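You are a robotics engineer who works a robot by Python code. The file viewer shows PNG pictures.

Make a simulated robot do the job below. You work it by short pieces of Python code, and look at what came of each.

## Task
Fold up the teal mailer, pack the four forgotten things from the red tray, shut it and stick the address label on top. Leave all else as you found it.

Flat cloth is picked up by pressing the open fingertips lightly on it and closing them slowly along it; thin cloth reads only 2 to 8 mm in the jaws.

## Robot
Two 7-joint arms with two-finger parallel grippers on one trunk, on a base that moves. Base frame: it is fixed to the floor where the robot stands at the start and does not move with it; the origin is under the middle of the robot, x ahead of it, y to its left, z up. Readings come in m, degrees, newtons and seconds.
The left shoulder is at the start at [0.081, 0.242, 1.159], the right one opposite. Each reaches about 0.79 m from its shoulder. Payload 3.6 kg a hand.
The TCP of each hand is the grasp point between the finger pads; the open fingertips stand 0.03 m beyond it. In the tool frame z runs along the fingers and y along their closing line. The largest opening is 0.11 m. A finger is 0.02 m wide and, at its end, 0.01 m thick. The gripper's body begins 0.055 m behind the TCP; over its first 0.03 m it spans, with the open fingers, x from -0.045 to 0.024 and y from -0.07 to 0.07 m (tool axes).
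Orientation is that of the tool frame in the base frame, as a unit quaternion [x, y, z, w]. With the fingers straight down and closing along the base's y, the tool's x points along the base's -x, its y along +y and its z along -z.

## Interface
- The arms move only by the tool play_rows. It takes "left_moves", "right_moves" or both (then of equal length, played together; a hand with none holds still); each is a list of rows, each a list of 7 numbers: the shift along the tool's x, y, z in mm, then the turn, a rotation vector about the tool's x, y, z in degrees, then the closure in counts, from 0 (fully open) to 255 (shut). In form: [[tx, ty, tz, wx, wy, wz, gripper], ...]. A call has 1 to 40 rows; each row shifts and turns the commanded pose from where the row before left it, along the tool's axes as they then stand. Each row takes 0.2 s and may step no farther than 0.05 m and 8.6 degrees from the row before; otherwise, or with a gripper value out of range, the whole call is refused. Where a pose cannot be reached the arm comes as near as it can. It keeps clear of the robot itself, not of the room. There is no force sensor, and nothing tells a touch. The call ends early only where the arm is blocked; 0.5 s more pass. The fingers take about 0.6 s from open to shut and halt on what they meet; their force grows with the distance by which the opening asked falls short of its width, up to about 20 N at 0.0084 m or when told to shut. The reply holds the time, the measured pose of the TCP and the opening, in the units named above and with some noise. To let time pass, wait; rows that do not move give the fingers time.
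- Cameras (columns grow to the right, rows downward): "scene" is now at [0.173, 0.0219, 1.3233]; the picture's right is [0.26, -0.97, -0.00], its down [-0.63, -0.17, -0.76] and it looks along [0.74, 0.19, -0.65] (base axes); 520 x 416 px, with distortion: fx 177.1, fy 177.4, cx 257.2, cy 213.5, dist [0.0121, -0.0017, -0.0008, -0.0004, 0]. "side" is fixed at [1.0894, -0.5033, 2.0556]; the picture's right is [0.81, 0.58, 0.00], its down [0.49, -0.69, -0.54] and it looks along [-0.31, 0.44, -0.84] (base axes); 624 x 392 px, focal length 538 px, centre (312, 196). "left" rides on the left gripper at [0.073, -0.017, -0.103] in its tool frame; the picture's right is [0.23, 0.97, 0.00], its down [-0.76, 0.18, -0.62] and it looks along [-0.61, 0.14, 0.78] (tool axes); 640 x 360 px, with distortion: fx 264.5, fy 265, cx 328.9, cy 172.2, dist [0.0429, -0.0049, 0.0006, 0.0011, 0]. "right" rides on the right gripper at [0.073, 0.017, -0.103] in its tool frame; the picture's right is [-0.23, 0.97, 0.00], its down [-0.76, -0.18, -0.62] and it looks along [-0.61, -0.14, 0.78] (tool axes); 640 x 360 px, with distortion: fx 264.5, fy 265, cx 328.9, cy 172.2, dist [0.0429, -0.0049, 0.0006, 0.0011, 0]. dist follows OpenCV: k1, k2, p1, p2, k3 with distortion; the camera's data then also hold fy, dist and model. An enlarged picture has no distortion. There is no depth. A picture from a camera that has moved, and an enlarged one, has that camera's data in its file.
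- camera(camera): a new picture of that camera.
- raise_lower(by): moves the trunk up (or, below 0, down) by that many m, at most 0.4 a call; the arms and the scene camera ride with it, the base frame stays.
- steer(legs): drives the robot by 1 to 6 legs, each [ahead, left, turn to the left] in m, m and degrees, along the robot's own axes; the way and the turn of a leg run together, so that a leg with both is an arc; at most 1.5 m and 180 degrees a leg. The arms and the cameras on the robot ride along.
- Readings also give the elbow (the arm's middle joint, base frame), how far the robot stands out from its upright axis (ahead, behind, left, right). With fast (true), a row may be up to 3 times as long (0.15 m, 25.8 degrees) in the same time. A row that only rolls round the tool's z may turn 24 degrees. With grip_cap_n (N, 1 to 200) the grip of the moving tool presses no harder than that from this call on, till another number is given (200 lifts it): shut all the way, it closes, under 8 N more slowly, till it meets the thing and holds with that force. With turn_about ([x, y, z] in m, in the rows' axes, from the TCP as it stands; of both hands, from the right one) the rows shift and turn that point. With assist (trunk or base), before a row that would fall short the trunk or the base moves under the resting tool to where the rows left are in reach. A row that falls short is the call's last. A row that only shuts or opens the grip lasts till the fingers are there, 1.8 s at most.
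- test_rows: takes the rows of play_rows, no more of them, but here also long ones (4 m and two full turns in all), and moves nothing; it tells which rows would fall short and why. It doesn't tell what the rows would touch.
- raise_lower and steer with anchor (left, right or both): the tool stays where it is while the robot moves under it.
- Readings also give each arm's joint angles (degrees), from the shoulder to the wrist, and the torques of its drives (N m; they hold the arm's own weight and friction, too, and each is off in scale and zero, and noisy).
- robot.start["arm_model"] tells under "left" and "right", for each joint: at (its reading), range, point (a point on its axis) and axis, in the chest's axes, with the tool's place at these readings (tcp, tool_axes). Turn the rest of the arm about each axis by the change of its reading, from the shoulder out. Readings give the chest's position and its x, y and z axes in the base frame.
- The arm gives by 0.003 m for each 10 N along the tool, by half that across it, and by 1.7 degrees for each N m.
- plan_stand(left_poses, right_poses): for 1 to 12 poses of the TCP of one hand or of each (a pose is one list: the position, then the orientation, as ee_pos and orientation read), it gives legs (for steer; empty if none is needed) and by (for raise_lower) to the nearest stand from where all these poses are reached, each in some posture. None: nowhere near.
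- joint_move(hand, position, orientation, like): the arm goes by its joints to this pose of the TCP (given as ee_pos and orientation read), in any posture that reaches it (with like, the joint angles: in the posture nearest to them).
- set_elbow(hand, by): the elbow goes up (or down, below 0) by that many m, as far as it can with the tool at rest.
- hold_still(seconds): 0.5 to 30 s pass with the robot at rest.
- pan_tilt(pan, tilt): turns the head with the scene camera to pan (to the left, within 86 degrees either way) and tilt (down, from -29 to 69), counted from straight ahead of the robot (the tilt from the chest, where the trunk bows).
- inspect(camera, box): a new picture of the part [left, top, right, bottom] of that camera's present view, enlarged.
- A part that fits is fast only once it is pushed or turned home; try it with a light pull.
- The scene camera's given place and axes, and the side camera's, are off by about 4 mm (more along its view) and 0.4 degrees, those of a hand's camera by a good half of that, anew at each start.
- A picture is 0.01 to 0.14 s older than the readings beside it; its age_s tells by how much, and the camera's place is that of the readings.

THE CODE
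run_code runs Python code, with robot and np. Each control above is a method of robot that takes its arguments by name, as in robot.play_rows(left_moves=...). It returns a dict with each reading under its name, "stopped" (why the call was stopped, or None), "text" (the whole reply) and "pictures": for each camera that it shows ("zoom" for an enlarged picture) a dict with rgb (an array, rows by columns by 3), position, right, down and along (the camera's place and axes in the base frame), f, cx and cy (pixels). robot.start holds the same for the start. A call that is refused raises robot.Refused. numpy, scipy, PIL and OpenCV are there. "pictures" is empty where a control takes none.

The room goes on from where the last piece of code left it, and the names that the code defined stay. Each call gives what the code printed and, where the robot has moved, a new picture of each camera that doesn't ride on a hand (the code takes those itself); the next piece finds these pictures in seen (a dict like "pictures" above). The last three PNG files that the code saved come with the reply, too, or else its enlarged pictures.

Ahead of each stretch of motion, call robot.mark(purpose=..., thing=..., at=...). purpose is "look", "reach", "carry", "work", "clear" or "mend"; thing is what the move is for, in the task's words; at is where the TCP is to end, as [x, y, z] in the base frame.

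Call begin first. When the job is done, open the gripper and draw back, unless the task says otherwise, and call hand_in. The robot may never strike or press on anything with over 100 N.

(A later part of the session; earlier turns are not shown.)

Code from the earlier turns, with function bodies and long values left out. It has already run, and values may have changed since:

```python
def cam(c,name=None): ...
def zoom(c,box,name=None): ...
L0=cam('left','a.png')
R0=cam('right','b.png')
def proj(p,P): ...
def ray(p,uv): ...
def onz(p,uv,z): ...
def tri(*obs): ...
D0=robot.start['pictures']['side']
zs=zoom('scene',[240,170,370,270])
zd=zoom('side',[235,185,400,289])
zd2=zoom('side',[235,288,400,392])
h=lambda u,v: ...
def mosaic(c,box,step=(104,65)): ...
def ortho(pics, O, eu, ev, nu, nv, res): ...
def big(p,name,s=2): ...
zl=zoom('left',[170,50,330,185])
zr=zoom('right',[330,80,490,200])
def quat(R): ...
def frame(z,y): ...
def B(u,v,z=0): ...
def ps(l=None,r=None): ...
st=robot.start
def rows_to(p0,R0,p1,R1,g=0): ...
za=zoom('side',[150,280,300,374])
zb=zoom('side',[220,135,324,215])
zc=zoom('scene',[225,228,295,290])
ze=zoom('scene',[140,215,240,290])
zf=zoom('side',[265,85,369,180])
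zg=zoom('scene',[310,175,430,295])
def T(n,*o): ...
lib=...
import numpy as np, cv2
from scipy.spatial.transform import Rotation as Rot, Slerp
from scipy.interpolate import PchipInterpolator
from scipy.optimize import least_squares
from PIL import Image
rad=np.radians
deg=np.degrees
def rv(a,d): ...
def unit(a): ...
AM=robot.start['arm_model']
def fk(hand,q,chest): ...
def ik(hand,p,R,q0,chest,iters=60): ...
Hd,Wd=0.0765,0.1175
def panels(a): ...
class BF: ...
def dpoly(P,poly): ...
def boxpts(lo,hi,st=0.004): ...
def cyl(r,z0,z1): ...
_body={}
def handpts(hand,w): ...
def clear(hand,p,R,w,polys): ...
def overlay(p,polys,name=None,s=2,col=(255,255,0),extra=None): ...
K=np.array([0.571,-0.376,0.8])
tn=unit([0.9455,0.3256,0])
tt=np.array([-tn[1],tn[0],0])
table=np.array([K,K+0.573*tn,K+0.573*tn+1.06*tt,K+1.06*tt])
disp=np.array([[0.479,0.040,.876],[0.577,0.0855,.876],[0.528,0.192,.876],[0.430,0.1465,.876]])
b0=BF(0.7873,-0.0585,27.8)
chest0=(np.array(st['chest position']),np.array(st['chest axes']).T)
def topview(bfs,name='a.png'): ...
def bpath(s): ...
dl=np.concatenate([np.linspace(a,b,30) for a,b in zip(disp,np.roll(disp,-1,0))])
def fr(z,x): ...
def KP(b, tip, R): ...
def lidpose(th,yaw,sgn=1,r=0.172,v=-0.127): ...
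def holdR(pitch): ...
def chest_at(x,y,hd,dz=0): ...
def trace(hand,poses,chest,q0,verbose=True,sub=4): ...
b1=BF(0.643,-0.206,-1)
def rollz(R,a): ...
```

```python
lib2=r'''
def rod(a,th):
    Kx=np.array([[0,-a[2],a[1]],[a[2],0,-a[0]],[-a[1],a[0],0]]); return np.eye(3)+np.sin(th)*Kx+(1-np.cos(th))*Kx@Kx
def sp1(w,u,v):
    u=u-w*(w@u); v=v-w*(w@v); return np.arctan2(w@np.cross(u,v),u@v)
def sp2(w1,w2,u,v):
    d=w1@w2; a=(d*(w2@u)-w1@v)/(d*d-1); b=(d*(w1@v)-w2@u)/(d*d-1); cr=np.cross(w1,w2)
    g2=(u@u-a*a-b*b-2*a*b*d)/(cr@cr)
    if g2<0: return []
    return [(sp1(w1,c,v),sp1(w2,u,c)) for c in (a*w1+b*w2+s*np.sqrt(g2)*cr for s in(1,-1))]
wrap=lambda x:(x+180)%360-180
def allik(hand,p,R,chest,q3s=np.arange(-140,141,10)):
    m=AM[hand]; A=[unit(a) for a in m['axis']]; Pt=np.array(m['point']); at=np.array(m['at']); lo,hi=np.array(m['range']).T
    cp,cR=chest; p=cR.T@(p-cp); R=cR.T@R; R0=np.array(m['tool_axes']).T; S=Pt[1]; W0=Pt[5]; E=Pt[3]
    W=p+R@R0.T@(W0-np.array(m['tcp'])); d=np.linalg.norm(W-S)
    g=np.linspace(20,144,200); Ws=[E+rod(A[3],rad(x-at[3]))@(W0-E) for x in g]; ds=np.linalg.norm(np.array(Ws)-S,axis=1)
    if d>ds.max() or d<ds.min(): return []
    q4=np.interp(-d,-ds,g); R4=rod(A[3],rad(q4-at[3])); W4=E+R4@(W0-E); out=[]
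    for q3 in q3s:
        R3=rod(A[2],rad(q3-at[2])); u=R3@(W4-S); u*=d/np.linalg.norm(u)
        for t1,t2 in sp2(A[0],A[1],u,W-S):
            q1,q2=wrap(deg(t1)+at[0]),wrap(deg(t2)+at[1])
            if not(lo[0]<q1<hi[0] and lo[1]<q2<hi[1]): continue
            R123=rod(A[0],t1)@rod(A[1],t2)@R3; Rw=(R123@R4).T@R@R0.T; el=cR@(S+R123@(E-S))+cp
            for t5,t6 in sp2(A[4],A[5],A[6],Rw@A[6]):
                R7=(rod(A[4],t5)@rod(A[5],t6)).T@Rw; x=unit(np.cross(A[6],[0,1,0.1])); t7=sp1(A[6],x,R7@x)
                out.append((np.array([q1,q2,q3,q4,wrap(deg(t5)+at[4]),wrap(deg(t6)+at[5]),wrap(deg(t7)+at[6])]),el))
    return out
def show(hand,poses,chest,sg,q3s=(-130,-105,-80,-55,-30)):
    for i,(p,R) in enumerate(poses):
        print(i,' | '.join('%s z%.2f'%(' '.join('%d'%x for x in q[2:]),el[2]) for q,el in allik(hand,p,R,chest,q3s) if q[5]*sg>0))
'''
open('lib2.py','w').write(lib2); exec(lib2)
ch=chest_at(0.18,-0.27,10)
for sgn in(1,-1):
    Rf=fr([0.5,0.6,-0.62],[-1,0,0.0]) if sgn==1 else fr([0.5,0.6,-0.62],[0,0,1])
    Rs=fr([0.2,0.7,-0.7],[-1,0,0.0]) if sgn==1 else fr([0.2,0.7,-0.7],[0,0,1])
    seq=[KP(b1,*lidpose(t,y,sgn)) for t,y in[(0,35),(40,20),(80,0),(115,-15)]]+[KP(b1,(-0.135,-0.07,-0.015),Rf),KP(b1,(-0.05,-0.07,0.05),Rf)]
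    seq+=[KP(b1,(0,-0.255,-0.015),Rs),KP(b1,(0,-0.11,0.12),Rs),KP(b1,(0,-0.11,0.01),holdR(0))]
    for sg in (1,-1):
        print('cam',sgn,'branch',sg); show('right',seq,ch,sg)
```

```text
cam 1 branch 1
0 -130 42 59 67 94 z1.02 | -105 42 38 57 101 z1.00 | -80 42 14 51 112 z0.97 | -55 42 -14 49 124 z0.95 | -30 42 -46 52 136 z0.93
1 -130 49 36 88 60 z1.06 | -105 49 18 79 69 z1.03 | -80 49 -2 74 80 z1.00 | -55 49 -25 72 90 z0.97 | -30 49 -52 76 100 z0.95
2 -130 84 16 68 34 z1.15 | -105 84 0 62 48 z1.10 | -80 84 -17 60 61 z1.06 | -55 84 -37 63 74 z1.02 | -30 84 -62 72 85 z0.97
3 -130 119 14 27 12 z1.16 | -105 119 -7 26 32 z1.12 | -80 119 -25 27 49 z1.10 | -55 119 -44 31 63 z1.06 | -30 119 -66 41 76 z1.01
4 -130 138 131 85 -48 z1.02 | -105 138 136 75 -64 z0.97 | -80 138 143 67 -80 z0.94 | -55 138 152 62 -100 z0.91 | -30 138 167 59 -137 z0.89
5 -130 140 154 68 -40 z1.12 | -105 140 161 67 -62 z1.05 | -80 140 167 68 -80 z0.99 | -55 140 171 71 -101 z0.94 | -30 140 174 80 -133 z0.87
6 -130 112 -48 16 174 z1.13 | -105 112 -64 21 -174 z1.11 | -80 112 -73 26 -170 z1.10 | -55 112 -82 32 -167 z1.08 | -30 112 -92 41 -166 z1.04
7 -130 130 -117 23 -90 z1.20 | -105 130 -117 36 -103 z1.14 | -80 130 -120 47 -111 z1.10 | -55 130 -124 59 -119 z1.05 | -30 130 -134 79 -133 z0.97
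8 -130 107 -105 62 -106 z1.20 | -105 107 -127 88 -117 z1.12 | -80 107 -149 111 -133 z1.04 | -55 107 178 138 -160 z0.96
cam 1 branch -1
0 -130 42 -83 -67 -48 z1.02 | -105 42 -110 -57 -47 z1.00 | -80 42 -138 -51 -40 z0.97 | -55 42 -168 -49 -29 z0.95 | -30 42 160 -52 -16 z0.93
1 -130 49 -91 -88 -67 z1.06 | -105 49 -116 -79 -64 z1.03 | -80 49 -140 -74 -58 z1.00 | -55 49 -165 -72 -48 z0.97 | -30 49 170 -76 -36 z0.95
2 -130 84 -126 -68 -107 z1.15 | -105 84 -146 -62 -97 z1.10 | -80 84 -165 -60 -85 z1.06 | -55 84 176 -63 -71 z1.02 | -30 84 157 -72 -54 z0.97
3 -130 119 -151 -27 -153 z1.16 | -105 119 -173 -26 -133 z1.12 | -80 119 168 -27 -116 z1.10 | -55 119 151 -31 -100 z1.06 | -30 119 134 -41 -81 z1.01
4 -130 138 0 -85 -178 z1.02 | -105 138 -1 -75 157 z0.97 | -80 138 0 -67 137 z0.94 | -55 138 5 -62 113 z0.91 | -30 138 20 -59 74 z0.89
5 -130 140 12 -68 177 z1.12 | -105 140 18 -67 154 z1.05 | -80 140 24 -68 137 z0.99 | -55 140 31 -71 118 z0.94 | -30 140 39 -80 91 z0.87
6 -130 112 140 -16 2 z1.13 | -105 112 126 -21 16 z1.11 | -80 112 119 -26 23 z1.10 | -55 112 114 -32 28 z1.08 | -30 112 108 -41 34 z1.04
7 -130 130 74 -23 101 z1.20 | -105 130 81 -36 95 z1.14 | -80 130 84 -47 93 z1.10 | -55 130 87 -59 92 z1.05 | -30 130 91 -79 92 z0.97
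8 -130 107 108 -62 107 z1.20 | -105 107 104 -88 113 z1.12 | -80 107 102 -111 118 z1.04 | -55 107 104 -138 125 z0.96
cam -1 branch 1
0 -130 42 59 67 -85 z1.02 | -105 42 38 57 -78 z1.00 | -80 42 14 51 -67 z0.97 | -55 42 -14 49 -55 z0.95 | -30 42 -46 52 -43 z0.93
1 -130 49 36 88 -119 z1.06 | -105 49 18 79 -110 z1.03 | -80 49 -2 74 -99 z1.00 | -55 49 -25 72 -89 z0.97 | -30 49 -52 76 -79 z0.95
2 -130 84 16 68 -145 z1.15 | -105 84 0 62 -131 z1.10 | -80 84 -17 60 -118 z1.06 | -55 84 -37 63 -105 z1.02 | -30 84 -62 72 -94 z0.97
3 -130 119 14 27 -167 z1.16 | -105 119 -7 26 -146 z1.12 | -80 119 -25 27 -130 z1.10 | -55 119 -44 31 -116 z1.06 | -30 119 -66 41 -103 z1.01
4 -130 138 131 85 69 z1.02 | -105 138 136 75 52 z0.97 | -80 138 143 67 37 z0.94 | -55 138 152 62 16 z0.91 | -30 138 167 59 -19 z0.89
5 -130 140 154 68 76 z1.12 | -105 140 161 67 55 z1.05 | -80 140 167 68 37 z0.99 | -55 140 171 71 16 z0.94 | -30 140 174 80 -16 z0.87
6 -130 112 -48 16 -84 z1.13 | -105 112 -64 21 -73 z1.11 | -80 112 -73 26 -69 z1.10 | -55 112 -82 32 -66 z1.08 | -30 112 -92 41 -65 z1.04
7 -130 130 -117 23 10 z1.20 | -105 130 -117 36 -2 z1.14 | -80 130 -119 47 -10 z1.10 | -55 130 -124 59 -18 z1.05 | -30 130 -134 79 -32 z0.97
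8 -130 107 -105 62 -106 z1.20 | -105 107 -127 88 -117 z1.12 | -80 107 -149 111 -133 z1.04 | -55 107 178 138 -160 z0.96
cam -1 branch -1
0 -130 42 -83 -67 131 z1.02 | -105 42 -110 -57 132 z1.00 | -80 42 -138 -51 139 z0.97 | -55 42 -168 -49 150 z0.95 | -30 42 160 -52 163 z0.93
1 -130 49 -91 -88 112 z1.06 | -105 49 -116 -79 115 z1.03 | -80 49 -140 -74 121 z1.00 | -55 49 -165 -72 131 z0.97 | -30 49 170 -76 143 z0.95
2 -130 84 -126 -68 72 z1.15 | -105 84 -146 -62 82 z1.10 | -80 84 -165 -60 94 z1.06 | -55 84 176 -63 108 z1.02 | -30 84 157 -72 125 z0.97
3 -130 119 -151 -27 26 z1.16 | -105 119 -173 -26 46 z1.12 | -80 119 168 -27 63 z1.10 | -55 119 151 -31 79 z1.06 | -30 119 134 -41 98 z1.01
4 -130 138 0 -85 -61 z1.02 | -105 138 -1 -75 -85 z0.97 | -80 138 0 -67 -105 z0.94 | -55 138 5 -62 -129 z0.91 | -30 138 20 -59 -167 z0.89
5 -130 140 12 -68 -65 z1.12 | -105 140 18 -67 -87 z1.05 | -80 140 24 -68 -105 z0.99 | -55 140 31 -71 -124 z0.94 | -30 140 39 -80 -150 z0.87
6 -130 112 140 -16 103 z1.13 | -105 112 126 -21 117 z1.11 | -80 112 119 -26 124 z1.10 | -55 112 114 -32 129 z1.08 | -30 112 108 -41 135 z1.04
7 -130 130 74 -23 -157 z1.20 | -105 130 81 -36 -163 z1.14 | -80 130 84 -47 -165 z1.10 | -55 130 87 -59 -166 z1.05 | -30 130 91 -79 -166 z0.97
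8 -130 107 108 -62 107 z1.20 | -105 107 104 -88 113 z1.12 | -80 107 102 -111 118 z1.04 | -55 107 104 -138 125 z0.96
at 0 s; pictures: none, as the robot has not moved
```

```python
lib3=r'''
from scipy.interpolate import CubicHermiteSpline
last=robot.start; cmd={}
def meas(hand,r=None):
    r=r or last; return np.array(r[hand+'_ee_pos']),Rot.from_quat(r[hand+'_orientation']).as_matrix()
def chest(): return (np.array(last['chest position']),np.array(last['chest axes']).T)
def sync(hands=('left','right')):
    for hh in hands: p,R=meas(hh); cmd[hh]=(p,R,cmd[hh][2] if hh in cmd else 0.11)
def cnt(w): return int(round(np.clip(255*(1-w/0.11),0,255)))
def path(hand,keys,start=None,ease=True):
    # keys: (p,R,w,n): reach that pose n rows after the one before
    p0,R0,w0=start or cmd[hand]; t=np.r_[0,np.cumsum([k[3] for k in keys])].astype(float)
    P=np.array([p0]+[k[0] for k in keys]); Rs=Rot.from_matrix([R0]+[k[1] for k in keys]); W=[w0]+[k[2] for k in keys]
    ang=np.r_[0,np.cumsum([(Rs[i].inv()*Rs[i+1]).magnitude()+1e-6 for i in range(len(keys))])]
    Y=np.c_[P,ang]; d=PchipInterpolator(t,Y).derivative()(t)
    if ease: d[0]*=0.4; d[-1]*=0.2
    f=CubicHermiteSpline(t,Y,d); sl=Slerp(ang,Rs); out=[]; wl=w0
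    for i in range(1,int(round(t[-1]))+1):
        y=f(i); w=np.interp(i,t,W)
        nxt=W[min(np.searchsorted(t,i-1e-9),len(W)-1)]
        if abs(w-wl)<0.0035 and w!=nxt: w=wl
        elif abs(nxt-w)<0.0035: w=nxt
        wl=w; out.append((y[:3],sl(np.clip(y[3],0,ang[-1])).as_matrix(),w))
    return out
def mkrows(start,seq):
    p0,R0=start[:2]; rows=[]
    for p,R,w in seq:
        rows.append([float(x) for x in np.r_[R0.T@(p-p0)*1000,deg(Rot.from_matrix(R0.T@R).as_rotvec())]]+[cnt(w)]); p0,R0=p,R
    return rows
def pad(seqs):
    n=max(len(s) for s in seqs.values()); return {k:list(s)+[s[-1]]*(n-len(s)) for k,s in seqs.items()}
def test(**seqs):
    seqs=pad(seqs); kw={k+'_moves':mkrows(cmd[k],s) for k,s in seqs.items()}
    for k,r in kw.items(): r=np.array(r); print(k,len(r),'max step %.0f mm %.1f deg'%(np.linalg.norm(r[:,:3],axis=1).max(),np.linalg.norm(r[:,3:6],axis=1).max()))
    n=len(next(iter(seqs.values())))
    if n>40:
        idx=np.unique(np.linspace(0,n-1,40).round().astype(int)); kw={k+'_moves':mkrows(cmd[k],[s[i] for i in idx]) for k,s in seqs.items()}
    t=robot.test_rows(**kw)['text']; print(t); return t.startswith('every row')
def status():
    print('t',last['time'],'stopped:',last['stopped'],'chest',last['chest position'])
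    for hh in('left','right'):
        p,R=meas(hh); c=cmd[hh]
        print(hh,p.round(4),'err mm',((p-c[0])*1e3).round(1),'deg',deg(Rot.from_matrix(R@c[1].T).as_rotvec()).round(1),'w',last[hh+'_gripper_width'],'q',np.round(last[hh+'_joint angles']).astype(int).tolist(),'tau',last[hh+'_joint torques'])
def play(opts={},quiet=False,**seqs):
    global last
    seqs=pad(seqs); n=len(next(iter(seqs.values())))
    for i in range(0,n,40):
        kw={k+'_moves':mkrows(cmd[k],s[i:i+40]) for k,s in seqs.items()}
        last=robot.play_rows(**kw,**opts)
        for k,s in seqs.items(): cmd[k]=s[i:i+40][-1]
        if last['stopped']: print('STOPPED',last['text']); break
    if not quiet: status()
    return not last['stopped']
def mark(purpose,thing,at): robot.mark(purpose=purpose,thing=thing,at=[float(x) for x in at])
'''
open('lib3.py','w').write(lib3); exec(lib3); sync()
mark('reach','teal mailer',[0.667,0.026,1.046])
last=robot.steer(legs=[[0.163,-0.294,12]])
print(last['text']); sync()
```

```text
time: 3.0
left_ee_pos: [0.6698, 0.0217, 1.0467]
left_orientation: [-0.104, 0.995, 0.0, -0.001]
left_gripper_width: 0.11
left_joint angles: [104.9, 38.4, -83.0, 93.2, 138.1, -124.3, 99.0]
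left_joint torques: [20.65, 0.22, 5.88, -0.91, -0.09, 0.02, 0.06]
left_elbow: [0.4421, 0.1966, 1.1835]
right_ee_pos: [0.6436, -0.3215, 1.063]
right_orientation: [-0.104, 0.995, -0.001, 0.0]
right_gripper_width: 0.1103
right_joint angles: [124.4, 36.8, -101.1, 114.0, -103.0, 103.8, -138.0]
right_joint torques: [13.88, -1.59, 6.06, -1.91, -0.09, 0.05, 0.19]
right_elbow: [0.601, -0.6097, 1.2638]
trunk travel left (down, up): [-0.275, 0.488]
robot x, y, heading: [0.1932, -0.2799, 11.9]
stands out: [0.582, 0.321, 0.482, 0.471]
chest position: [0.2563, -0.2659, 1.1617]
chest axes: [[0.9639, 0.2041, -0.1708], [-0.2072, 0.9783, -0.0003], [0.1671, 0.0357, 0.9853]]
head pan, tilt: [14.8, 40.4]
at 3 s; pictures: scene, side
```

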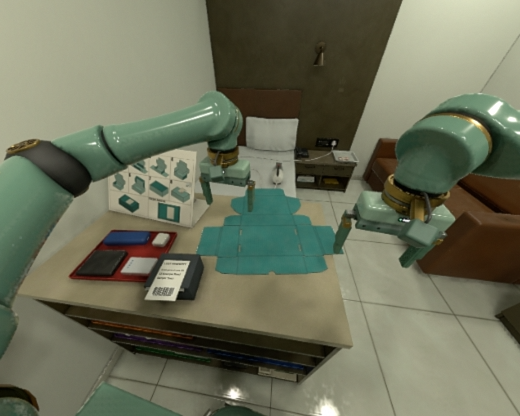

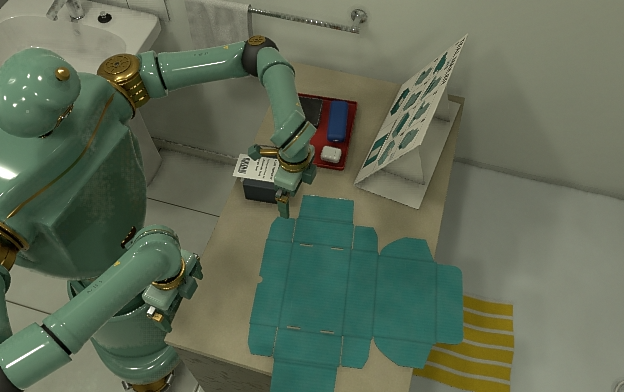

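```python
zk=zoom('scene',[100,148,205,232]); big(zk,'a.png',2.3)
zs1=zoom('scene',[190,180,340,290]); overlay(zs1,b0.polys({}),'b.png')
zl1=zoom('left',[0,0,400,225]); overlay(zl1,b0.polys({}),'c.png')
```

```text
at 3 s; pictures: a.png, b.png, c.png
```

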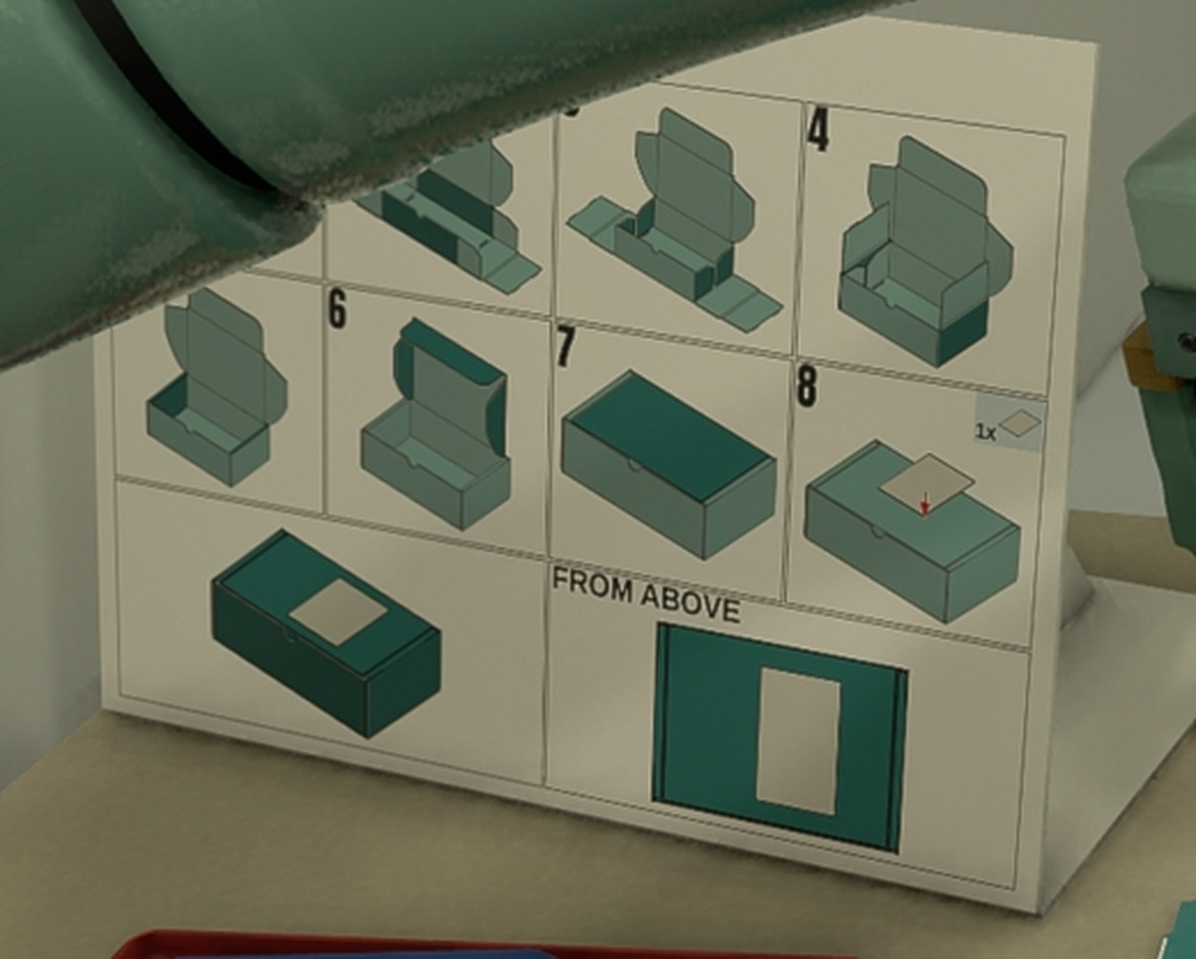

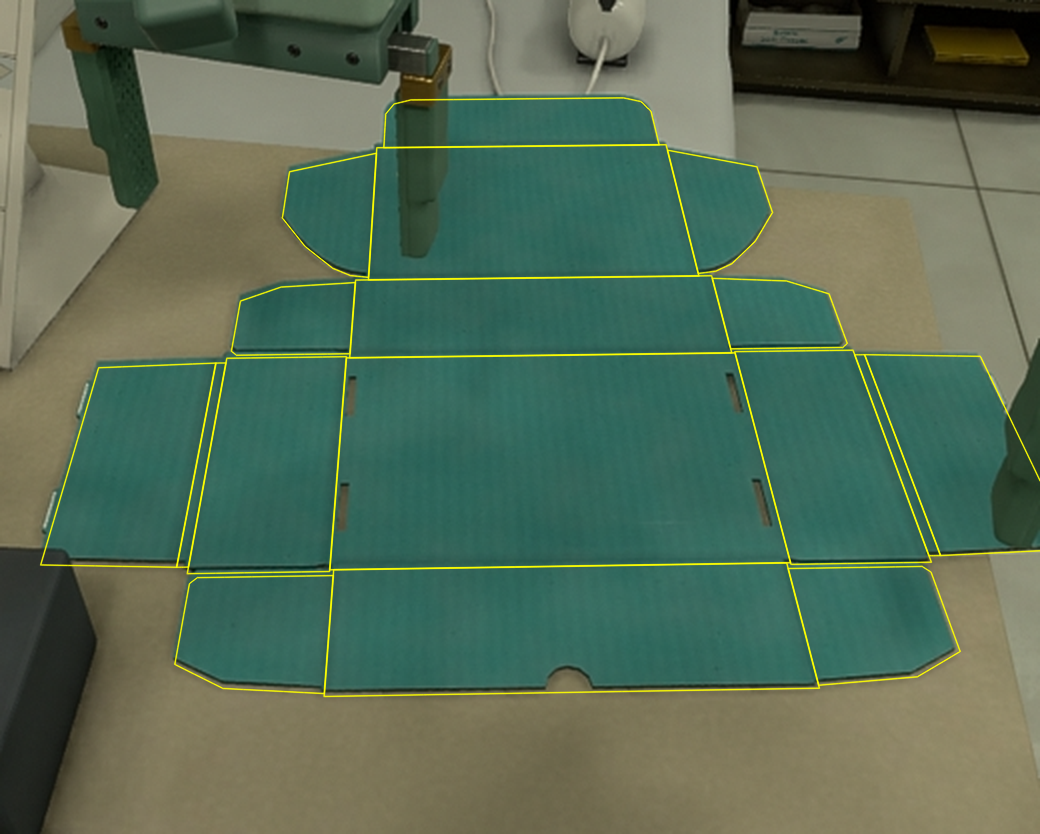

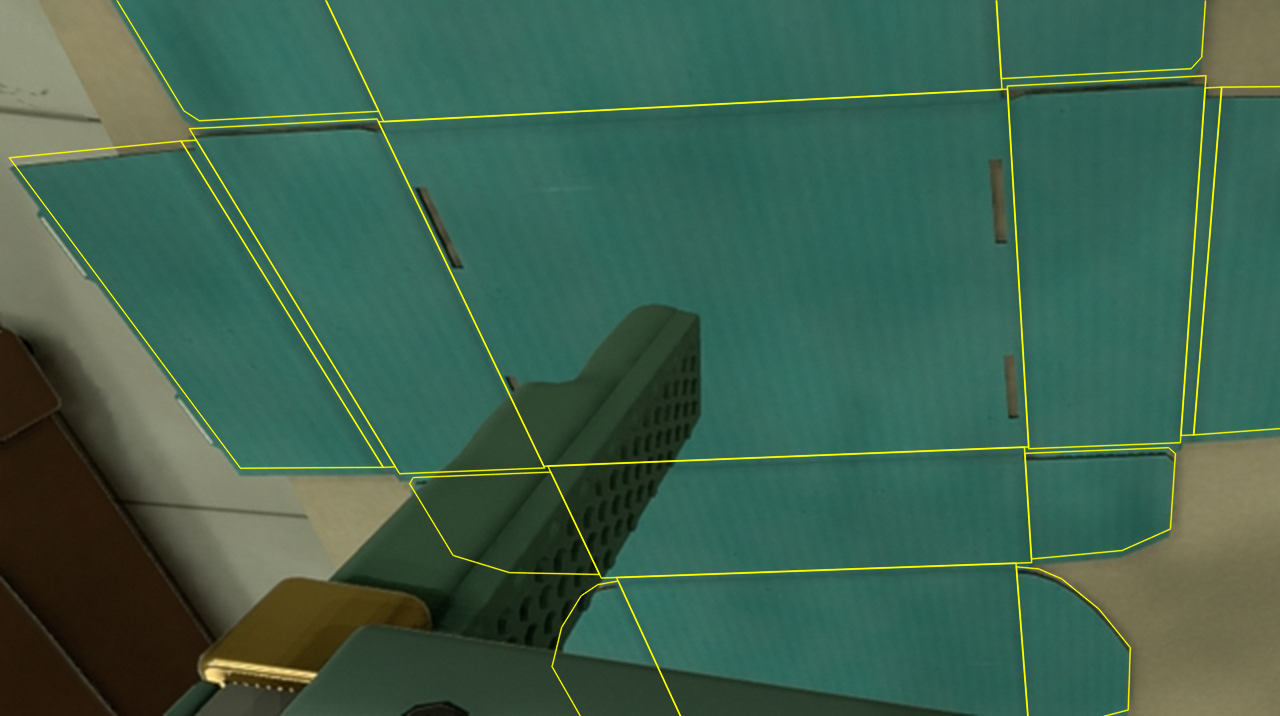

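```python
zr1=zoom('right',[300,0,640,191]); zd1=zoom('side',[230,180,480,392])
from scipy.ndimage import map_coordinates, gaussian_filter
out2=[((-.147,.02),(-.147,.11)),((-.1455,.12),(-.142,.16)),((-.141,.165),(-.130,.186)),((-.126,.1875),(-.086,.1875)),((-.0735,.2),(-.0708,.262)),((-.018,.265),(.018,.265)),((.0708,.262),(.0735,.2)),((.086,.1875),(.126,.1875)),((.142,.16),(.1452,.125)),((.218,.169),(.265,.169)),((.269,.166),(.288,.112)),((.30,.102),(.34,.102)),((.3615,.08),(.3615,0))]
segs=[]
for a,b in out2:
    for s in(1,-1): segs.append((np.array([a[0],s*a[1]]),np.array([b[0],s*b[1]]),s))
def edges(p,b):
    im=p['rgb'].astype(float); tl=gaussian_filter(im[...,1]-im[...,0],0.6); bl=gaussian_filter(im[...,2]-im[...,0],1); H_,W_=tl.shape; res=[]
    for a,c,s in segs:
        e=unit(c-a); n=np.array([-e[1],e[0]])*s   # outward
        for t in np.linspace(0.1,0.9,max(2,int(np.linalg.norm(c-a)/0.01))):
            m=a+t*(c-a); ds=np.linspace(-0.009,0.009,73); P=np.array([b.p(*(m+d*n)) for d in ds]); uv=proj(p,P)-0.5
            if uv.min()<2 or uv[:,0].max()>W_-3 or uv[:,1].max()>H_-3: continue
            pr=map_coordinates(tl,[uv[:,1],uv[:,0]],order=1); pb=map_coordinates(bl,[uv[:,1],uv[:,0]],order=1)
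            hi,lo=pr[:10].mean(),pr[-10:].mean()
            if hi<45 or lo>10 or pb[:10].mean()<35: continue
            k=np.argmax(pr<(hi+max(lo,0))/2); f_=(pr[k-1]-(hi+max(lo,0))/2)/(pr[k-1]-pr[k]); res.append((m,n,uv[k-1]+f_*(uv[k]-uv[k-1])+0.5))
    return res
CAL={k:np.zeros(6) for k in('scene','side','left','right')}
def corr(p,d):
    A=np.c_[p['right'],p['down'],p['along']]; A=Rot.from_matrix(A).as_matrix(); A2=A@Rot.from_rotvec(d[3:]).as_matrix(); q=dict(p)
    q['position']=p['position']+A@d[:3]; q['right'],q['down'],q['along']=A2.T; return q
views=[('scene',zs),('scene',zs1),('side',zd1),('side',zd),('side',zd2),('left',zl),('left',zl1),('right',zr),('right',zr1),('left',L0),('right',R0)]
E=[edges(p,b0) for c,p in views]; print([len(e) for e in E])
names=list(CAL)
pts_pairs=[(('side',za,h(118,503)),('scene',zg,h(811,745))),(('side',zb,h(309,183)),('scene',zc,h(332,677))),(('side',zb,h(238,403)),('scene',zc,h(697,619))),(('side',zb,h(646,464)),('scene',zc,h(585,196))),(('side',zb,h(706,241)),('scene',zc,h(273,238))),(('scene',ze,h(644,434)),('side',zf,h(490,413))),(('scene',ze,h(183,414)),('side',zf,h(668,119)))]
def resid(x):
    b=BF(x[0],x[1],x[2],x[3]); sc=x[4]; r=[]; cal={k:x[5+6*i:11+6*i] for i,k in enumerate(names)}
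    for j,((c,p),e) in enumerate(zip(views,E)):
        dv=x[29+6*j:35+6*j]; q=corr(p,cal[c]+dv); r+=list(dv[:3]/0.0005)+list(dv[3:]/rad(0.01 if c=='side' else 0.07))
        for m,n,uv in e: r.append((b.inv(onz(q,uv,x[3]))[:2]-m*sc)@n/0.0007)
    for pr in pts_pairs:
        X,e=tri(*[(corr(p,cal[c]),uv) for c,p,uv in pr]); r+=list(np.array([proj(corr(p,cal[c]),X)[0]-uv for c,p,uv in pr]).ravel()/1.0)
    for k in names:
        s=1 if k in('scene','side') else 0.55; r+=list(cal[k][:3]/(np.array([.003,.003,.006])*s))+list(cal[k][3:]/rad(0.3*s))
    return np.array(r)
x0=np.r_[b0.c[:2],b0.hd,0.8015,1,np.zeros(24+6*len(views))]
sol=least_squares(resid,x0,loss='soft_l1',x_scale=np.r_[.001,.001,.1,.001,.001,np.tile([.001]*6,4+len(views))],max_nfev=12)
x=sol.x; cov=np.linalg.inv(sol.jac.T@sol.jac); print(x[:5],np.sqrt(np.diag(cov))[:5],np.std(sol.fun))
for i,k in enumerate(names): CAL[k]=x[5+6*i:11+6*i]; print(k,(CAL[k][:3]*1e3).round(1),deg(CAL[k][3:]).round(2))
```

```text
[98, 89, 115, 41, 36, 9, 33, 8, 12, 43, 19]
[ 0.78598533 -0.05883611 27.7662549   0.80313748  0.99860551] [0.00183657 0.00133925 0.09639436 0.0025322  0.00236472] 0.4497834443038544
scene [-1.  -0.1 -4.3] [-0.15  0.11 -0.22]
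side [1.  3.7 0.9] [ 0.19 -0.04  0.09]
left [-0.1 -2.8 -2.9] [-0.08  0.04 -0.02]
right [1.2 1.6 0.2] [-0.04  0.05  0.21]
at 3 s; pictures: 057_zoom.png, 058_zoom.png
```

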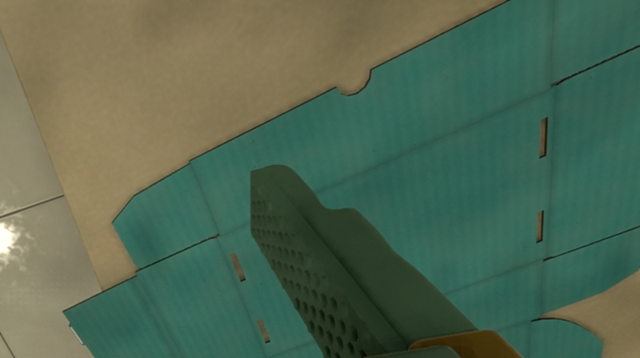

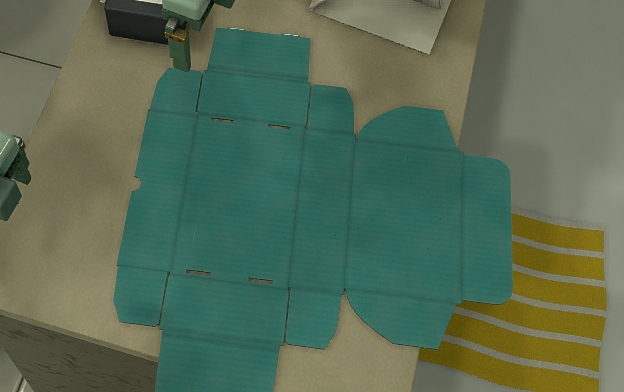

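```python
def cam(c,name=None):
    p=corr(robot.camera(camera=c)['pictures'][c],CAL[c]); p['cam']=c
    if name: Image.fromarray(p['rgb']).save(name)
    return p
def zoom(c,box,name=None):
    p=corr(robot.inspect(camera=c,box=[int(x) for x in box])['pictures']['zoom'],CAL[c]); p['cam']=c
    if name: Image.fromarray(p['rgb']).save(name)
    return p
b0=BF(0.786,-0.0588,27.77,0.803); b1=BF(0.643,-0.206,-1,0.803)
HT=np.array([-0.015,0.04,0.004])
pre=KP(b0,HT+[0,0,0.006],holdR(25))
seqL=path('left',[(*KP(b0,HT+[-0.005,0,0.06],holdR(22)),0.1,6),(*pre,0.1,4)])
if test(left=seqL):
    mark('reach','teal mailer',KP(b0,HT,holdR(25))[0]); play(left=seqL)
tau0=np.array(last['left_joint torques'])
zl2=zoom('left',[120,0,520,225]); overlay(zl2,b0.polys({}),'a.png')
```

```text
left_moves 10 max step 36 mm 5.8 deg
every row is in reach
t 5.9 stopped: None chest [0.2567, -0.2659, 1.1617]
left [ 0.7439 -0.036   0.8407] err mm [1.  0.3 0.5] deg [-0.  -0.1  0.2] w 0.1 q [80, 25, -89, 88, 76, -94, 113] tau [22.35, 0.21, 5.37, 0.98, -0.54, -0.21, 0.08]
right [ 0.644  -0.3215  1.0626] err mm [ 0.4  0.  -0.4] deg [0. 0. 0.] w 0.1103 q [124, 37, -101, 114, -103, 104, -138] tau [14.0, -1.63, 5.99, -1.98, -0.04, 0.06, 0.09]
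at 6 s; pictures: scene, side, a.png
```

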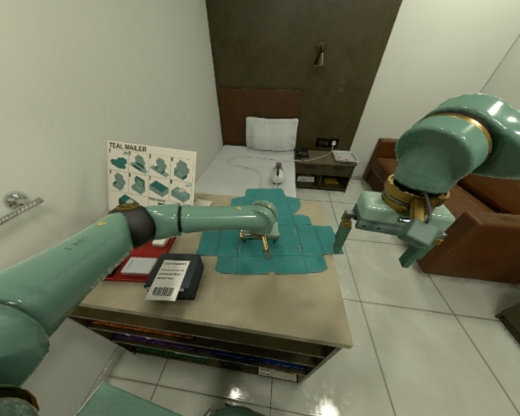

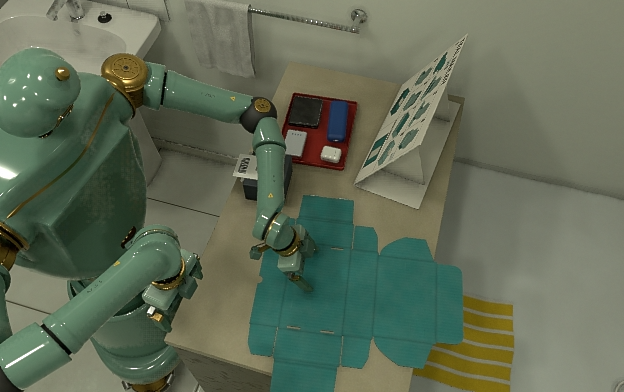

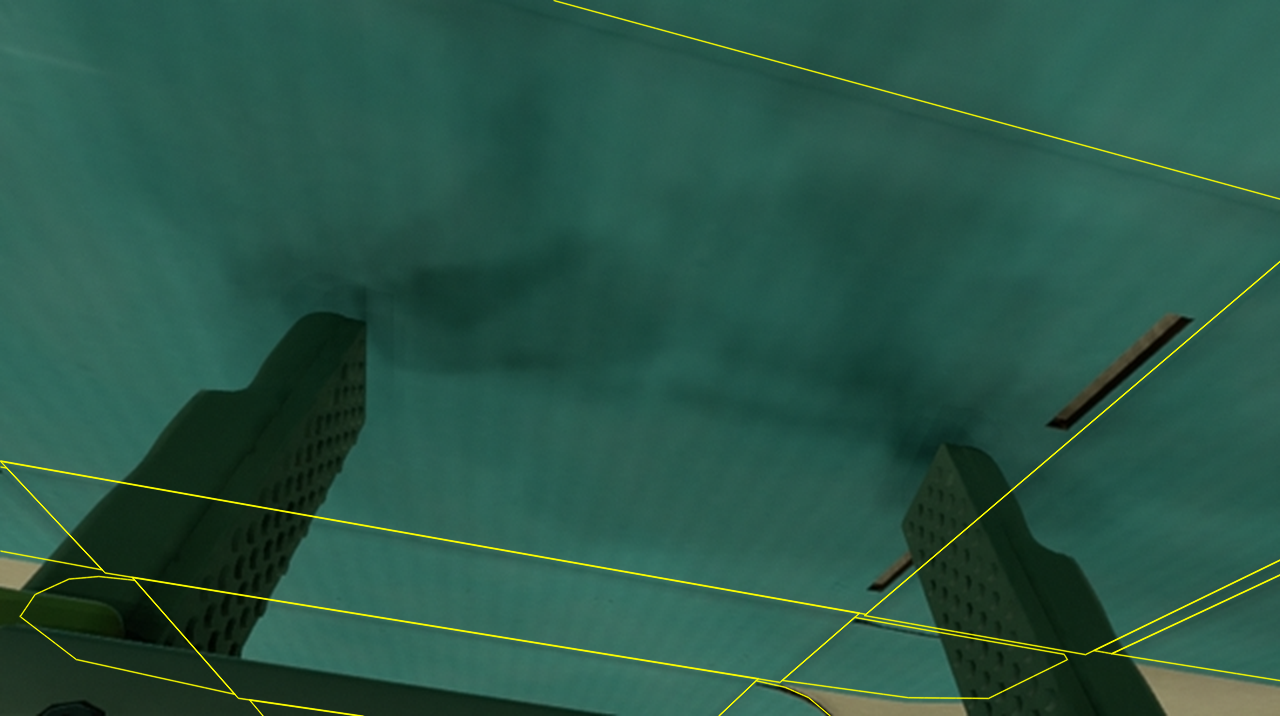

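```python
def force(hand,tau0):
    P,Q,pts,axs=fk(hand,last[hand+'_joint angles'],chest()); tip=P+0.03*Q[:,2]
    J=np.cross(axs,tip-pts); return np.linalg.lstsq(J,-(np.array(last[hand+'_joint torques'])-tau0),rcond=None)[0].round(1)
mark('work','teal mailer',KP(b0,HT+[0,0,-0.0045],holdR(25))[0])
play(left=path('left',[(*KP(b0,HT+[0,0,-0.0045],holdR(25)),0.1,3)]))
print(force('left',tau0))
```

```text
t 6.8 stopped: None chest [0.2563, -0.2663, 1.1618]
left [ 0.7444 -0.0355  0.8339] err mm [1.5 0.8 4.2] deg [ 0.3 -0.3  0.2] w 0.0997 q [80, 24, -89, 87, 74, -94, 112] tau [16.75, -0.03, 4.11, -0.05, 0.19, -0.08, 0.1]
right [ 0.6436 -0.3219  1.0628] err mm [ 0.  -0.4 -0.2] deg [0. 0. 0.] w 0.1103 q [124, 37, -101, 114, -103, 104, -138] tau [13.27, -1.7, 5.74, -2.2, -0.01, 0.03, 0.09]
[-3.   1.1 11. ]
at 7 s; pictures: scene, side
```

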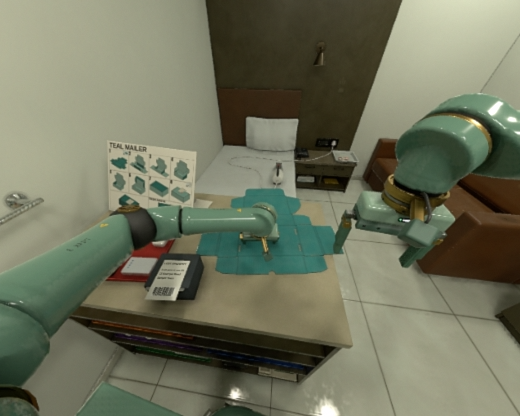

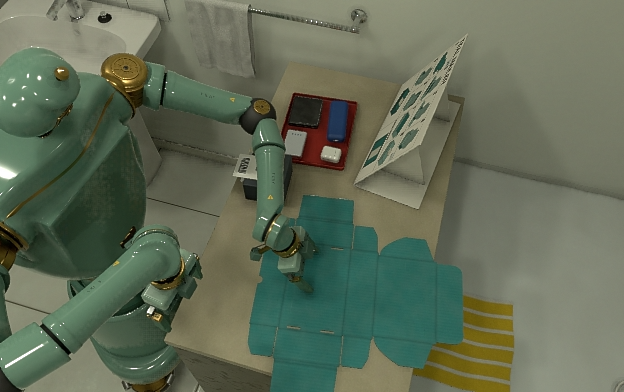

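```python
def bpath(s): 
    return BF(b0.c[0]+(b1.c[0]-b0.c[0])*(0.35*s+0.65*s*s),b0.c[1]+(b1.c[1]-b0.c[1])*(1.35*s-0.35*s*s),b0.hd+(b1.hd-b0.hd)*s,0.803)
HP=HT+[0,0,-0.0045]
ch=chest()
tip,Rl=lidpose(0,30,-1,r=0.172,v=-0.115)
hov=KP(b1,tip-0.09*Rl[:,2]+[0,0,0.0],Rl)
show('right',[hov]+[KP(b1,*lidpose(t,y,-1,0.172,-0.115)) for t,y in[(0,30),(40,22),(80,10),(115,0)]],ch,1)
def jpath(hand,q1,n,goal,w,q0=None,lift=None):
    q0=np.array(last[hand+'_joint angles'] if q0 is None else q0); ch=chest(); out=[]
    p0,R0,w0=cmd[hand]; P0,Q0=fk(hand,q0,ch)[:2]; P1,Q1=fk(hand,q1,ch)[:2]
    e0=Rot.from_matrix(R0@Q0.T).as_rotvec(); e1=Rot.from_matrix(goal[1]@Q1.T).as_rotvec()
    for i in range(1,n+1):
        s=i/n; s=0.6*s+0.4*s*s*(3-2*s); P,Q=fk(hand,q0+(q1-q0)*s,ch)[:2]
        P=P+(p0-P0)*(1-s)+(goal[0]-P1)*s
        if lift is not None: P=P+np.array(lift)*np.sin(np.pi*s)
        out.append((P,Rot.from_rotvec(e0*(1-s)+e1*s).as_matrix()@Q,w if i>n//2 else w0))
    return out
q1=[q for q,el in allik('right',*hov,ch,[-100]) if q[5]>0][0]; print(q1)
seqR=jpath('right',q1,30,hov,0.035)
for p,R,w in seqR[::3]: print(p.round(3),R[:,2].round(2),R[:,0].round(2),clear('right',p,R,w,{**b1.polys({}),'t':table}))
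seqL=path('left',[(*KP(bpath(s),HP,holdR(25)),0.1,3) for s in np.linspace(0,1,7)[1:]])
test(left=seqL); 
after=path('right',[(*KP(b1,*lidpose(t,y,-1,0.172,-0.115)),0.01,2) for t,y in[(0,30),(40,22),(80,10),(115,0)]],start=seqR[-1])
test(right=seqR+after)
```

```text
0 -130 60 49 73 -92 z1.04 | -105 60 33 62 -83 z1.02 | -80 60 14 55 -71 z0.99 | -55 60 -9 51 -57 z0.96 | -30 60 -39 54 -43 z0.92
1 -130 46 55 68 -86 z1.02 | -105 46 35 59 -77 z1.00 | -80 46 11 52 -66 z0.97 | -55 46 -17 50 -53 z0.95 | -30 46 -49 54 -41 z0.92
2 -130 60 41 84 -126 z1.07 | -105 60 25 73 -116 z1.04 | -80 60 6 66 -104 z1.00 | -55 60 -16 63 -90 z0.97 | -30 60 -44 66 -77 z0.93
3 -130 88 25 73 -159 z1.13 | -105 88 12 64 -146 z1.09 | -80 88 -3 60 -133 z1.05 | -55 88 -22 59 -118 z1.00 | -30 88 -48 65 -103 z0.95
4 -130 113 22 48 169 z1.14 | -105 113 9 43 -176 z1.10 | -80 113 -4 41 -163 z1.07 | -55 113 -21 41 -148 z1.04 | -30 113 -46 47 -130 z0.99
[  61.60007821   47.48156184 -100.           60.98227953   29.88846158
   60.80933332  -81.42341474]
[ 0.64  -0.32   1.057] [-0.06  0.02 -1.  ] [-0.98 -0.17  0.06] fing SR:222 brR:223 IR:223 | body SR:306 base:306 brR:306
[ 0.628 -0.311  1.041] [-0.28  0.1  -0.96] [-0.96 -0.03  0.27] fing SR:199 brR:201 IR:201 | body SR:276 base:276 brR:277
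[ 0.618 -0.299  1.028] [-0.49  0.24 -0.84] [-0.84  0.12  0.53] fing SR:186 base:188 t:189 | body SR:244 base:245 t:247
[ 0.618 -0.284  1.019] [-0.65  0.41 -0.64] [-0.59  0.26  0.77] fing SR:185 base:185 eFR:185 | body SR:216 base:216 t:219
[ 0.636 -0.272  1.011] [-0.69  0.62 -0.39] [-0.22  0.34  0.92] fing base:181 t:184 B:190 | body base:187 SR:188 B:188
[ 0.67  -0.269  0.996] [-0.58  0.8  -0.15] [0.2  0.32 0.92] fing base:170 t:173 B:174 | body base:153 SR:153 B:153
[ 0.716 -0.281  0.968] [-0.36  0.93  0.02] [0.58 0.2  0.79] fing eBR:135 B:135 base:138 | body eBR:103 B:104 dR:106
[ 0.762 -0.31   0.927] [-0.07  0.99  0.1 ] [0.83 0.   0.56] fing eBR:85 B:88 dR:90 | body eBR:48 dR:56 B:60
[ 0.798 -0.352  0.877] [0.2  0.98 0.1 ] [ 0.92 -0.22  0.32] fing eBR:39 dR:40 B:46 | body eBR:16 IR:40 dR:40
[ 0.82  -0.399  0.83 ] [0.41 0.91 0.04] [ 0.9  -0.41  0.1 ] fing dR:3 eBR:38 lid:51 | body IR:29 eBR:35 brR:53
left_moves 18 max step 15 mm 1.9 deg
every row is in reach
right_moves 38 max step 65 mm 25.5 deg
every row is in reach
at 7 s; pictures: scene, side
```

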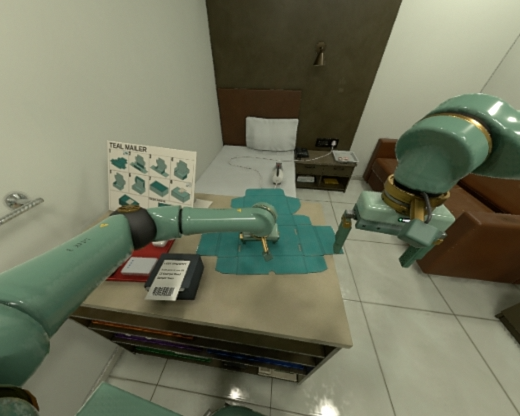

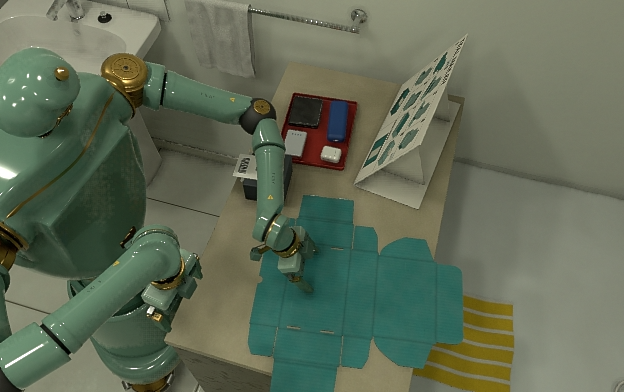

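```python
p0,R0,_=cmd['right']; w_=Rot.from_matrix(hov[1]@R0.T).as_rotvec(); print(unit(w_),deg(np.linalg.norm(w_)))
if w_[2]>0: w_=w_*(1-2*np.pi/np.linalg.norm(w_))
Rs_=lambda s:Rot.from_rotvec(w_*s).as_matrix()@R0
keys=[(np.array([0.665,-0.385,1.04]),Rs_(0.33),0.11,9),(np.array([0.74,-0.44,0.96]),Rs_(0.68),0.07,9),(np.array([0.81,-0.445,0.85]),Rs_(0.93),0.04,6),(hov[0]+[-0.005,-0.012,0],hov[1],0.04,3)]
seqR=path('right',keys)
show('right',[s[:2] for s in seqR[::3]],ch,1,(-130,-100,-70))
for p,R,w in seqR[::3]+seqR[-1:]: print(p.round(3),R[:,2].round(2),R[:,0].round(2),clear('right',p,R,w,{**b1.polys({}),'t':table}))
after=path('right',[(*KP(b1,*lidpose(t,y,-1,0.172,-0.115)),0.01,3) for t,y in[(0,30),(40,22),(80,10),(115,0)]],start=seqR[-1])
test(right=seqR+after)
```

```text
[-0.1210479  -0.72126541  0.68199972] 149.98259863388984
0 -130 112 -73 78 -138 z1.36 | -100 112 -101 105 -137 z1.26 | -70 112 -133 137 -151 z1.16
1 -130 105 -66 86 -140 z1.32 | -100 105 -92 107 -135 z1.24 | -70 105 -119 133 -142 z1.15
2 -130 96 -57 95 -138 z1.28 | -100 96 -79 109 -131 z1.20 | -70 96 -102 127 -131 z1.13
3 -130 89 -48 100 -133 z1.24 | -100 89 -67 108 -124 z1.17 | -70 89 -86 121 -120 z1.11
4 -130 82 -38 103 -129 z1.20 | -100 82 -55 107 -118 z1.14 | -70 82 -71 115 -111 z1.09
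5 -130 74 -24 103 -122 z1.16 | -100 74 -40 103 -110 z1.12 | -70 74 -56 107 -102 z1.07
6 -130 69 -5 97 -112 z1.13 | -100 69 -21 93 -100 z1.09 | -70 69 -38 93 -89 z1.05
7 -130 65 18 86 -101 z1.09 | -100 65 1 78 -88 z1.05 | -70 65 -17 75 -76 z1.02
8 -130 63 39 77 -94 z1.06 | -100 63 20 66 -82 z1.03 | -70 63 -1 60 -68 z0.99
[ 0.644 -0.325  1.063] [-0.05  0.01 -1.  ] [-0.99 -0.16  0.05] fing SR:228 brR:228 IR:229 | body SR:312 base:312 brR:313
[ 0.649 -0.345  1.057] [-0.29  0.09 -0.95] [-0.95  0.07  0.3 ] fing IR:218 brR:218 SR:219 | body SR:292 eBR:292 brR:293
[ 0.658 -0.37   1.048] [-0.54  0.28 -0.79] [-0.73  0.32  0.61] fing IR:213 brR:214 SR:214 | body IR:260 brR:261 SR:261
[ 0.67  -0.392  1.035] [-0.64  0.5  -0.58] [-0.38  0.45  0.81] fing SR:200 base:201 eBR:202 | body IR:227 eBR:228 brR:228
[ 0.691 -0.415  1.014] [-0.61  0.71 -0.36] [0.02 0.46 0.89] fing SR:175 eBR:175 brR:177 | body IR:187 eBR:193 brR:196
[ 0.72  -0.434  0.984] [-0.45  0.88 -0.15] [0.41 0.35 0.84] fing eBR:142 SR:144 brR:145 | body IR:146 eBR:154 brR:167
[ 0.751 -0.441  0.946] [-0.19  0.98  0.01] [0.73 0.13 0.67] fing eBR:105 SR:116 IR:117 | body IR:106 eBR:123 brR:138
[ 0.791 -0.444  0.888] [0.17 0.98 0.07] [ 0.91 -0.18  0.36] fing eBR:62 dR:77 IR:91 | body IR:63 eBR:100 brR:105
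[ 0.816 -0.444  0.831] [0.43 0.9  0.03] [ 0.9  -0.43  0.1 ] fing dR:44 eBR:55 IR:78 | body IR:42 eBR:79 brR:83
[ 0.823 -0.44   0.803] [ 0.52  0.86 -0.  ] [ 0.86 -0.52  0.  ] fing dR:44 eBR:62 IR:80 | body IR:36 eBR:69 brR:75
right_moves 39 max step 46 mm 16.7 deg
every row is in reach
at 7 s; pictures: scene, side
```

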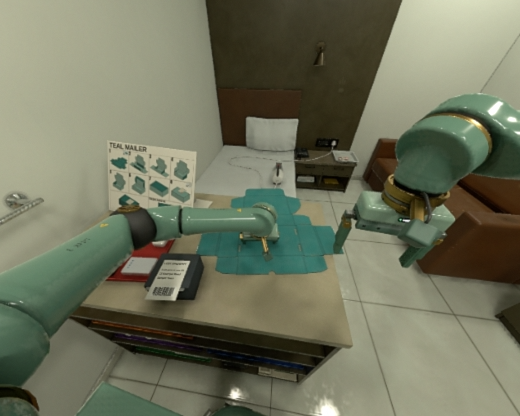

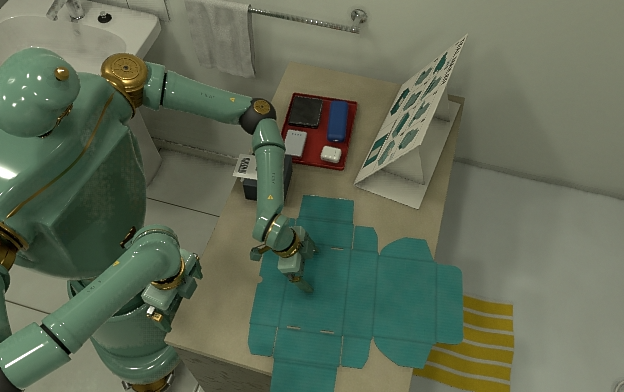

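```python
test(left=seqL,right=seqR[:18])
mark('carry','teal mailer',seqL[-1][0])
play(left=seqL[:8],right=seqR[:8])
def fitflat(pics,b):
    for it in range(3):
        E=[(p,edges(p,b)) for p in pics]
        f=lambda x:np.array([(BF(*x,0.803).inv(onz(p,uv,0.803))[:2]-m*0.9986)@n/0.0007 for p,e in E for m,n,uv in e])
        s=least_squares(f,[b.c[0],b.c[1],b.hd],loss='soft_l1',x_scale=[.001,.001,.1]); b=BF(*s.x,0.803)
    print('fit',s.x.round(4),[len(e) for p,e in E],np.std(s.fun).round(2)); return b
bs=bpath(8/18); print(bs.c,bs.hd)
zz=zoom('side',[160,160,480,392]); overlay(zz,bs.polys({}),'a.png')
```

```text
left_moves 18 max step 15 mm 1.9 deg
right_moves 18 max step 16 mm 9.2 deg
every row is in reach
Traceback (most recent call last):
  File "code24", line 4, in <module>
    play(left=seqL[:8],right=seqR[:8])
    ~~~~^^^^^^^^^^^^^^^^^^^^^^^^^^^^^^
Refused: row 5 steps farther than a row can; nothing moved
at 7 s; pictures: scene, side
```

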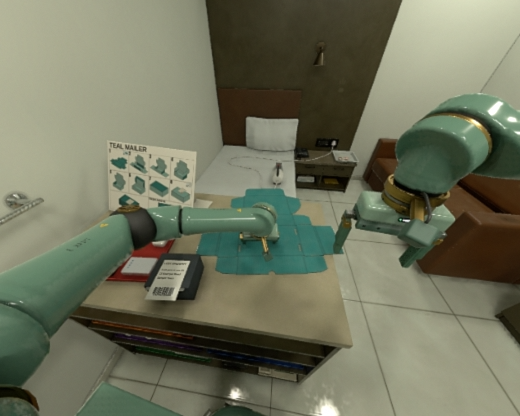

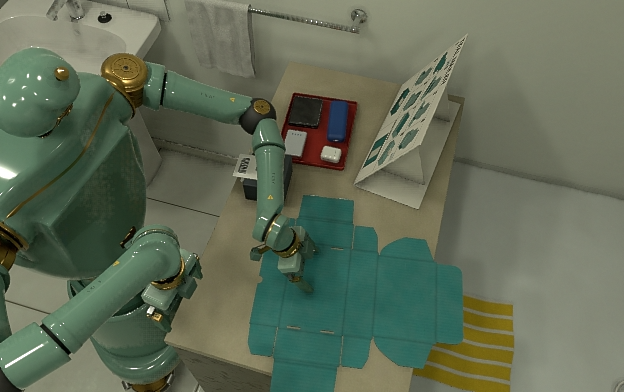

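```python
_path=path
def path(hand,keys,start=None,ease=True):
    keys=[list(k) for k in keys]; s0=start or cmd[hand]
    for it in range(200):
        out=_path(hand,keys,start,ease); r=np.array(mkrows(s0,out))
        bad=np.maximum(np.linalg.norm(r[:,:3],axis=1)/47,np.linalg.norm(r[:,3:6],axis=1)/8.5)
        if bad.max()<=1: return out
        t=np.cumsum([k[3] for k in keys]); j=min(np.searchsorted(t,np.argmax(bad)+1-1e-9),len(keys)-1); keys[j][3]+=1
    raise Exception('no timing')
seqR=path('right',keys); print(len(seqR))
test(left=seqL,right=seqR[:18])
mark('carry','teal mailer',seqL[-1][0])
play(left=seqL[:8],right=seqR[:8])
def fitflat(pics,b):
    for it in range(3):
        E=[(p,edges(p,b)) for p in pics]
        f=lambda x:np.array([(BF(*x,0.803).inv(onz(p,uv,0.803))[:2]-m*0.9986)@n/0.0007 for p,e in E for m,n,uv in e])
        s=least_squares(f,[b.c[0],b.c[1],b.hd],loss='soft_l1',x_scale=[.001,.001,.1]); b=BF(*s.x,0.803)
    print('fit',s.x.round(4),[len(e) for p,e in E],np.std(s.fun).round(2)); return b
bs=bpath(8/18); print(bs.c,bs.hd)
zz=zoom('side',[160,160,480,392]); overlay(zz,bs.polys({}),'a.png')
```

```text
29
left_moves 18 max step 15 mm 1.9 deg
right_moves 18 max step 16 mm 8.4 deg
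every row is in reach
t 9.0 stopped: None chest [0.2565, -0.2658, 1.1617]
left [ 0.7101 -0.105   0.8352] err mm [1.8 0.5 5.5] deg [ 0.1 -0.4  0.2] w 0.0999 q [78, 21, -91, 96, 72, -95, 112] tau [16.2, -1.28, 3.89, 0.99, 0.74, 0.19, -0.01]
right [ 0.6575 -0.372   1.0476] err mm [-0.9 -0.7  0.5] deg [ 0.   0.1 -0. ] w 0.1103 q [111, 48, -99, 96, -80, 111, -131] tau [14.07, -1.45, 6.57, -1.17, 0.6, 0.38, 0.09]
[ 0.74539506 -0.13694321  0.803     ] 14.983333333333334
at 9 s; pictures: scene, side, a.png
```

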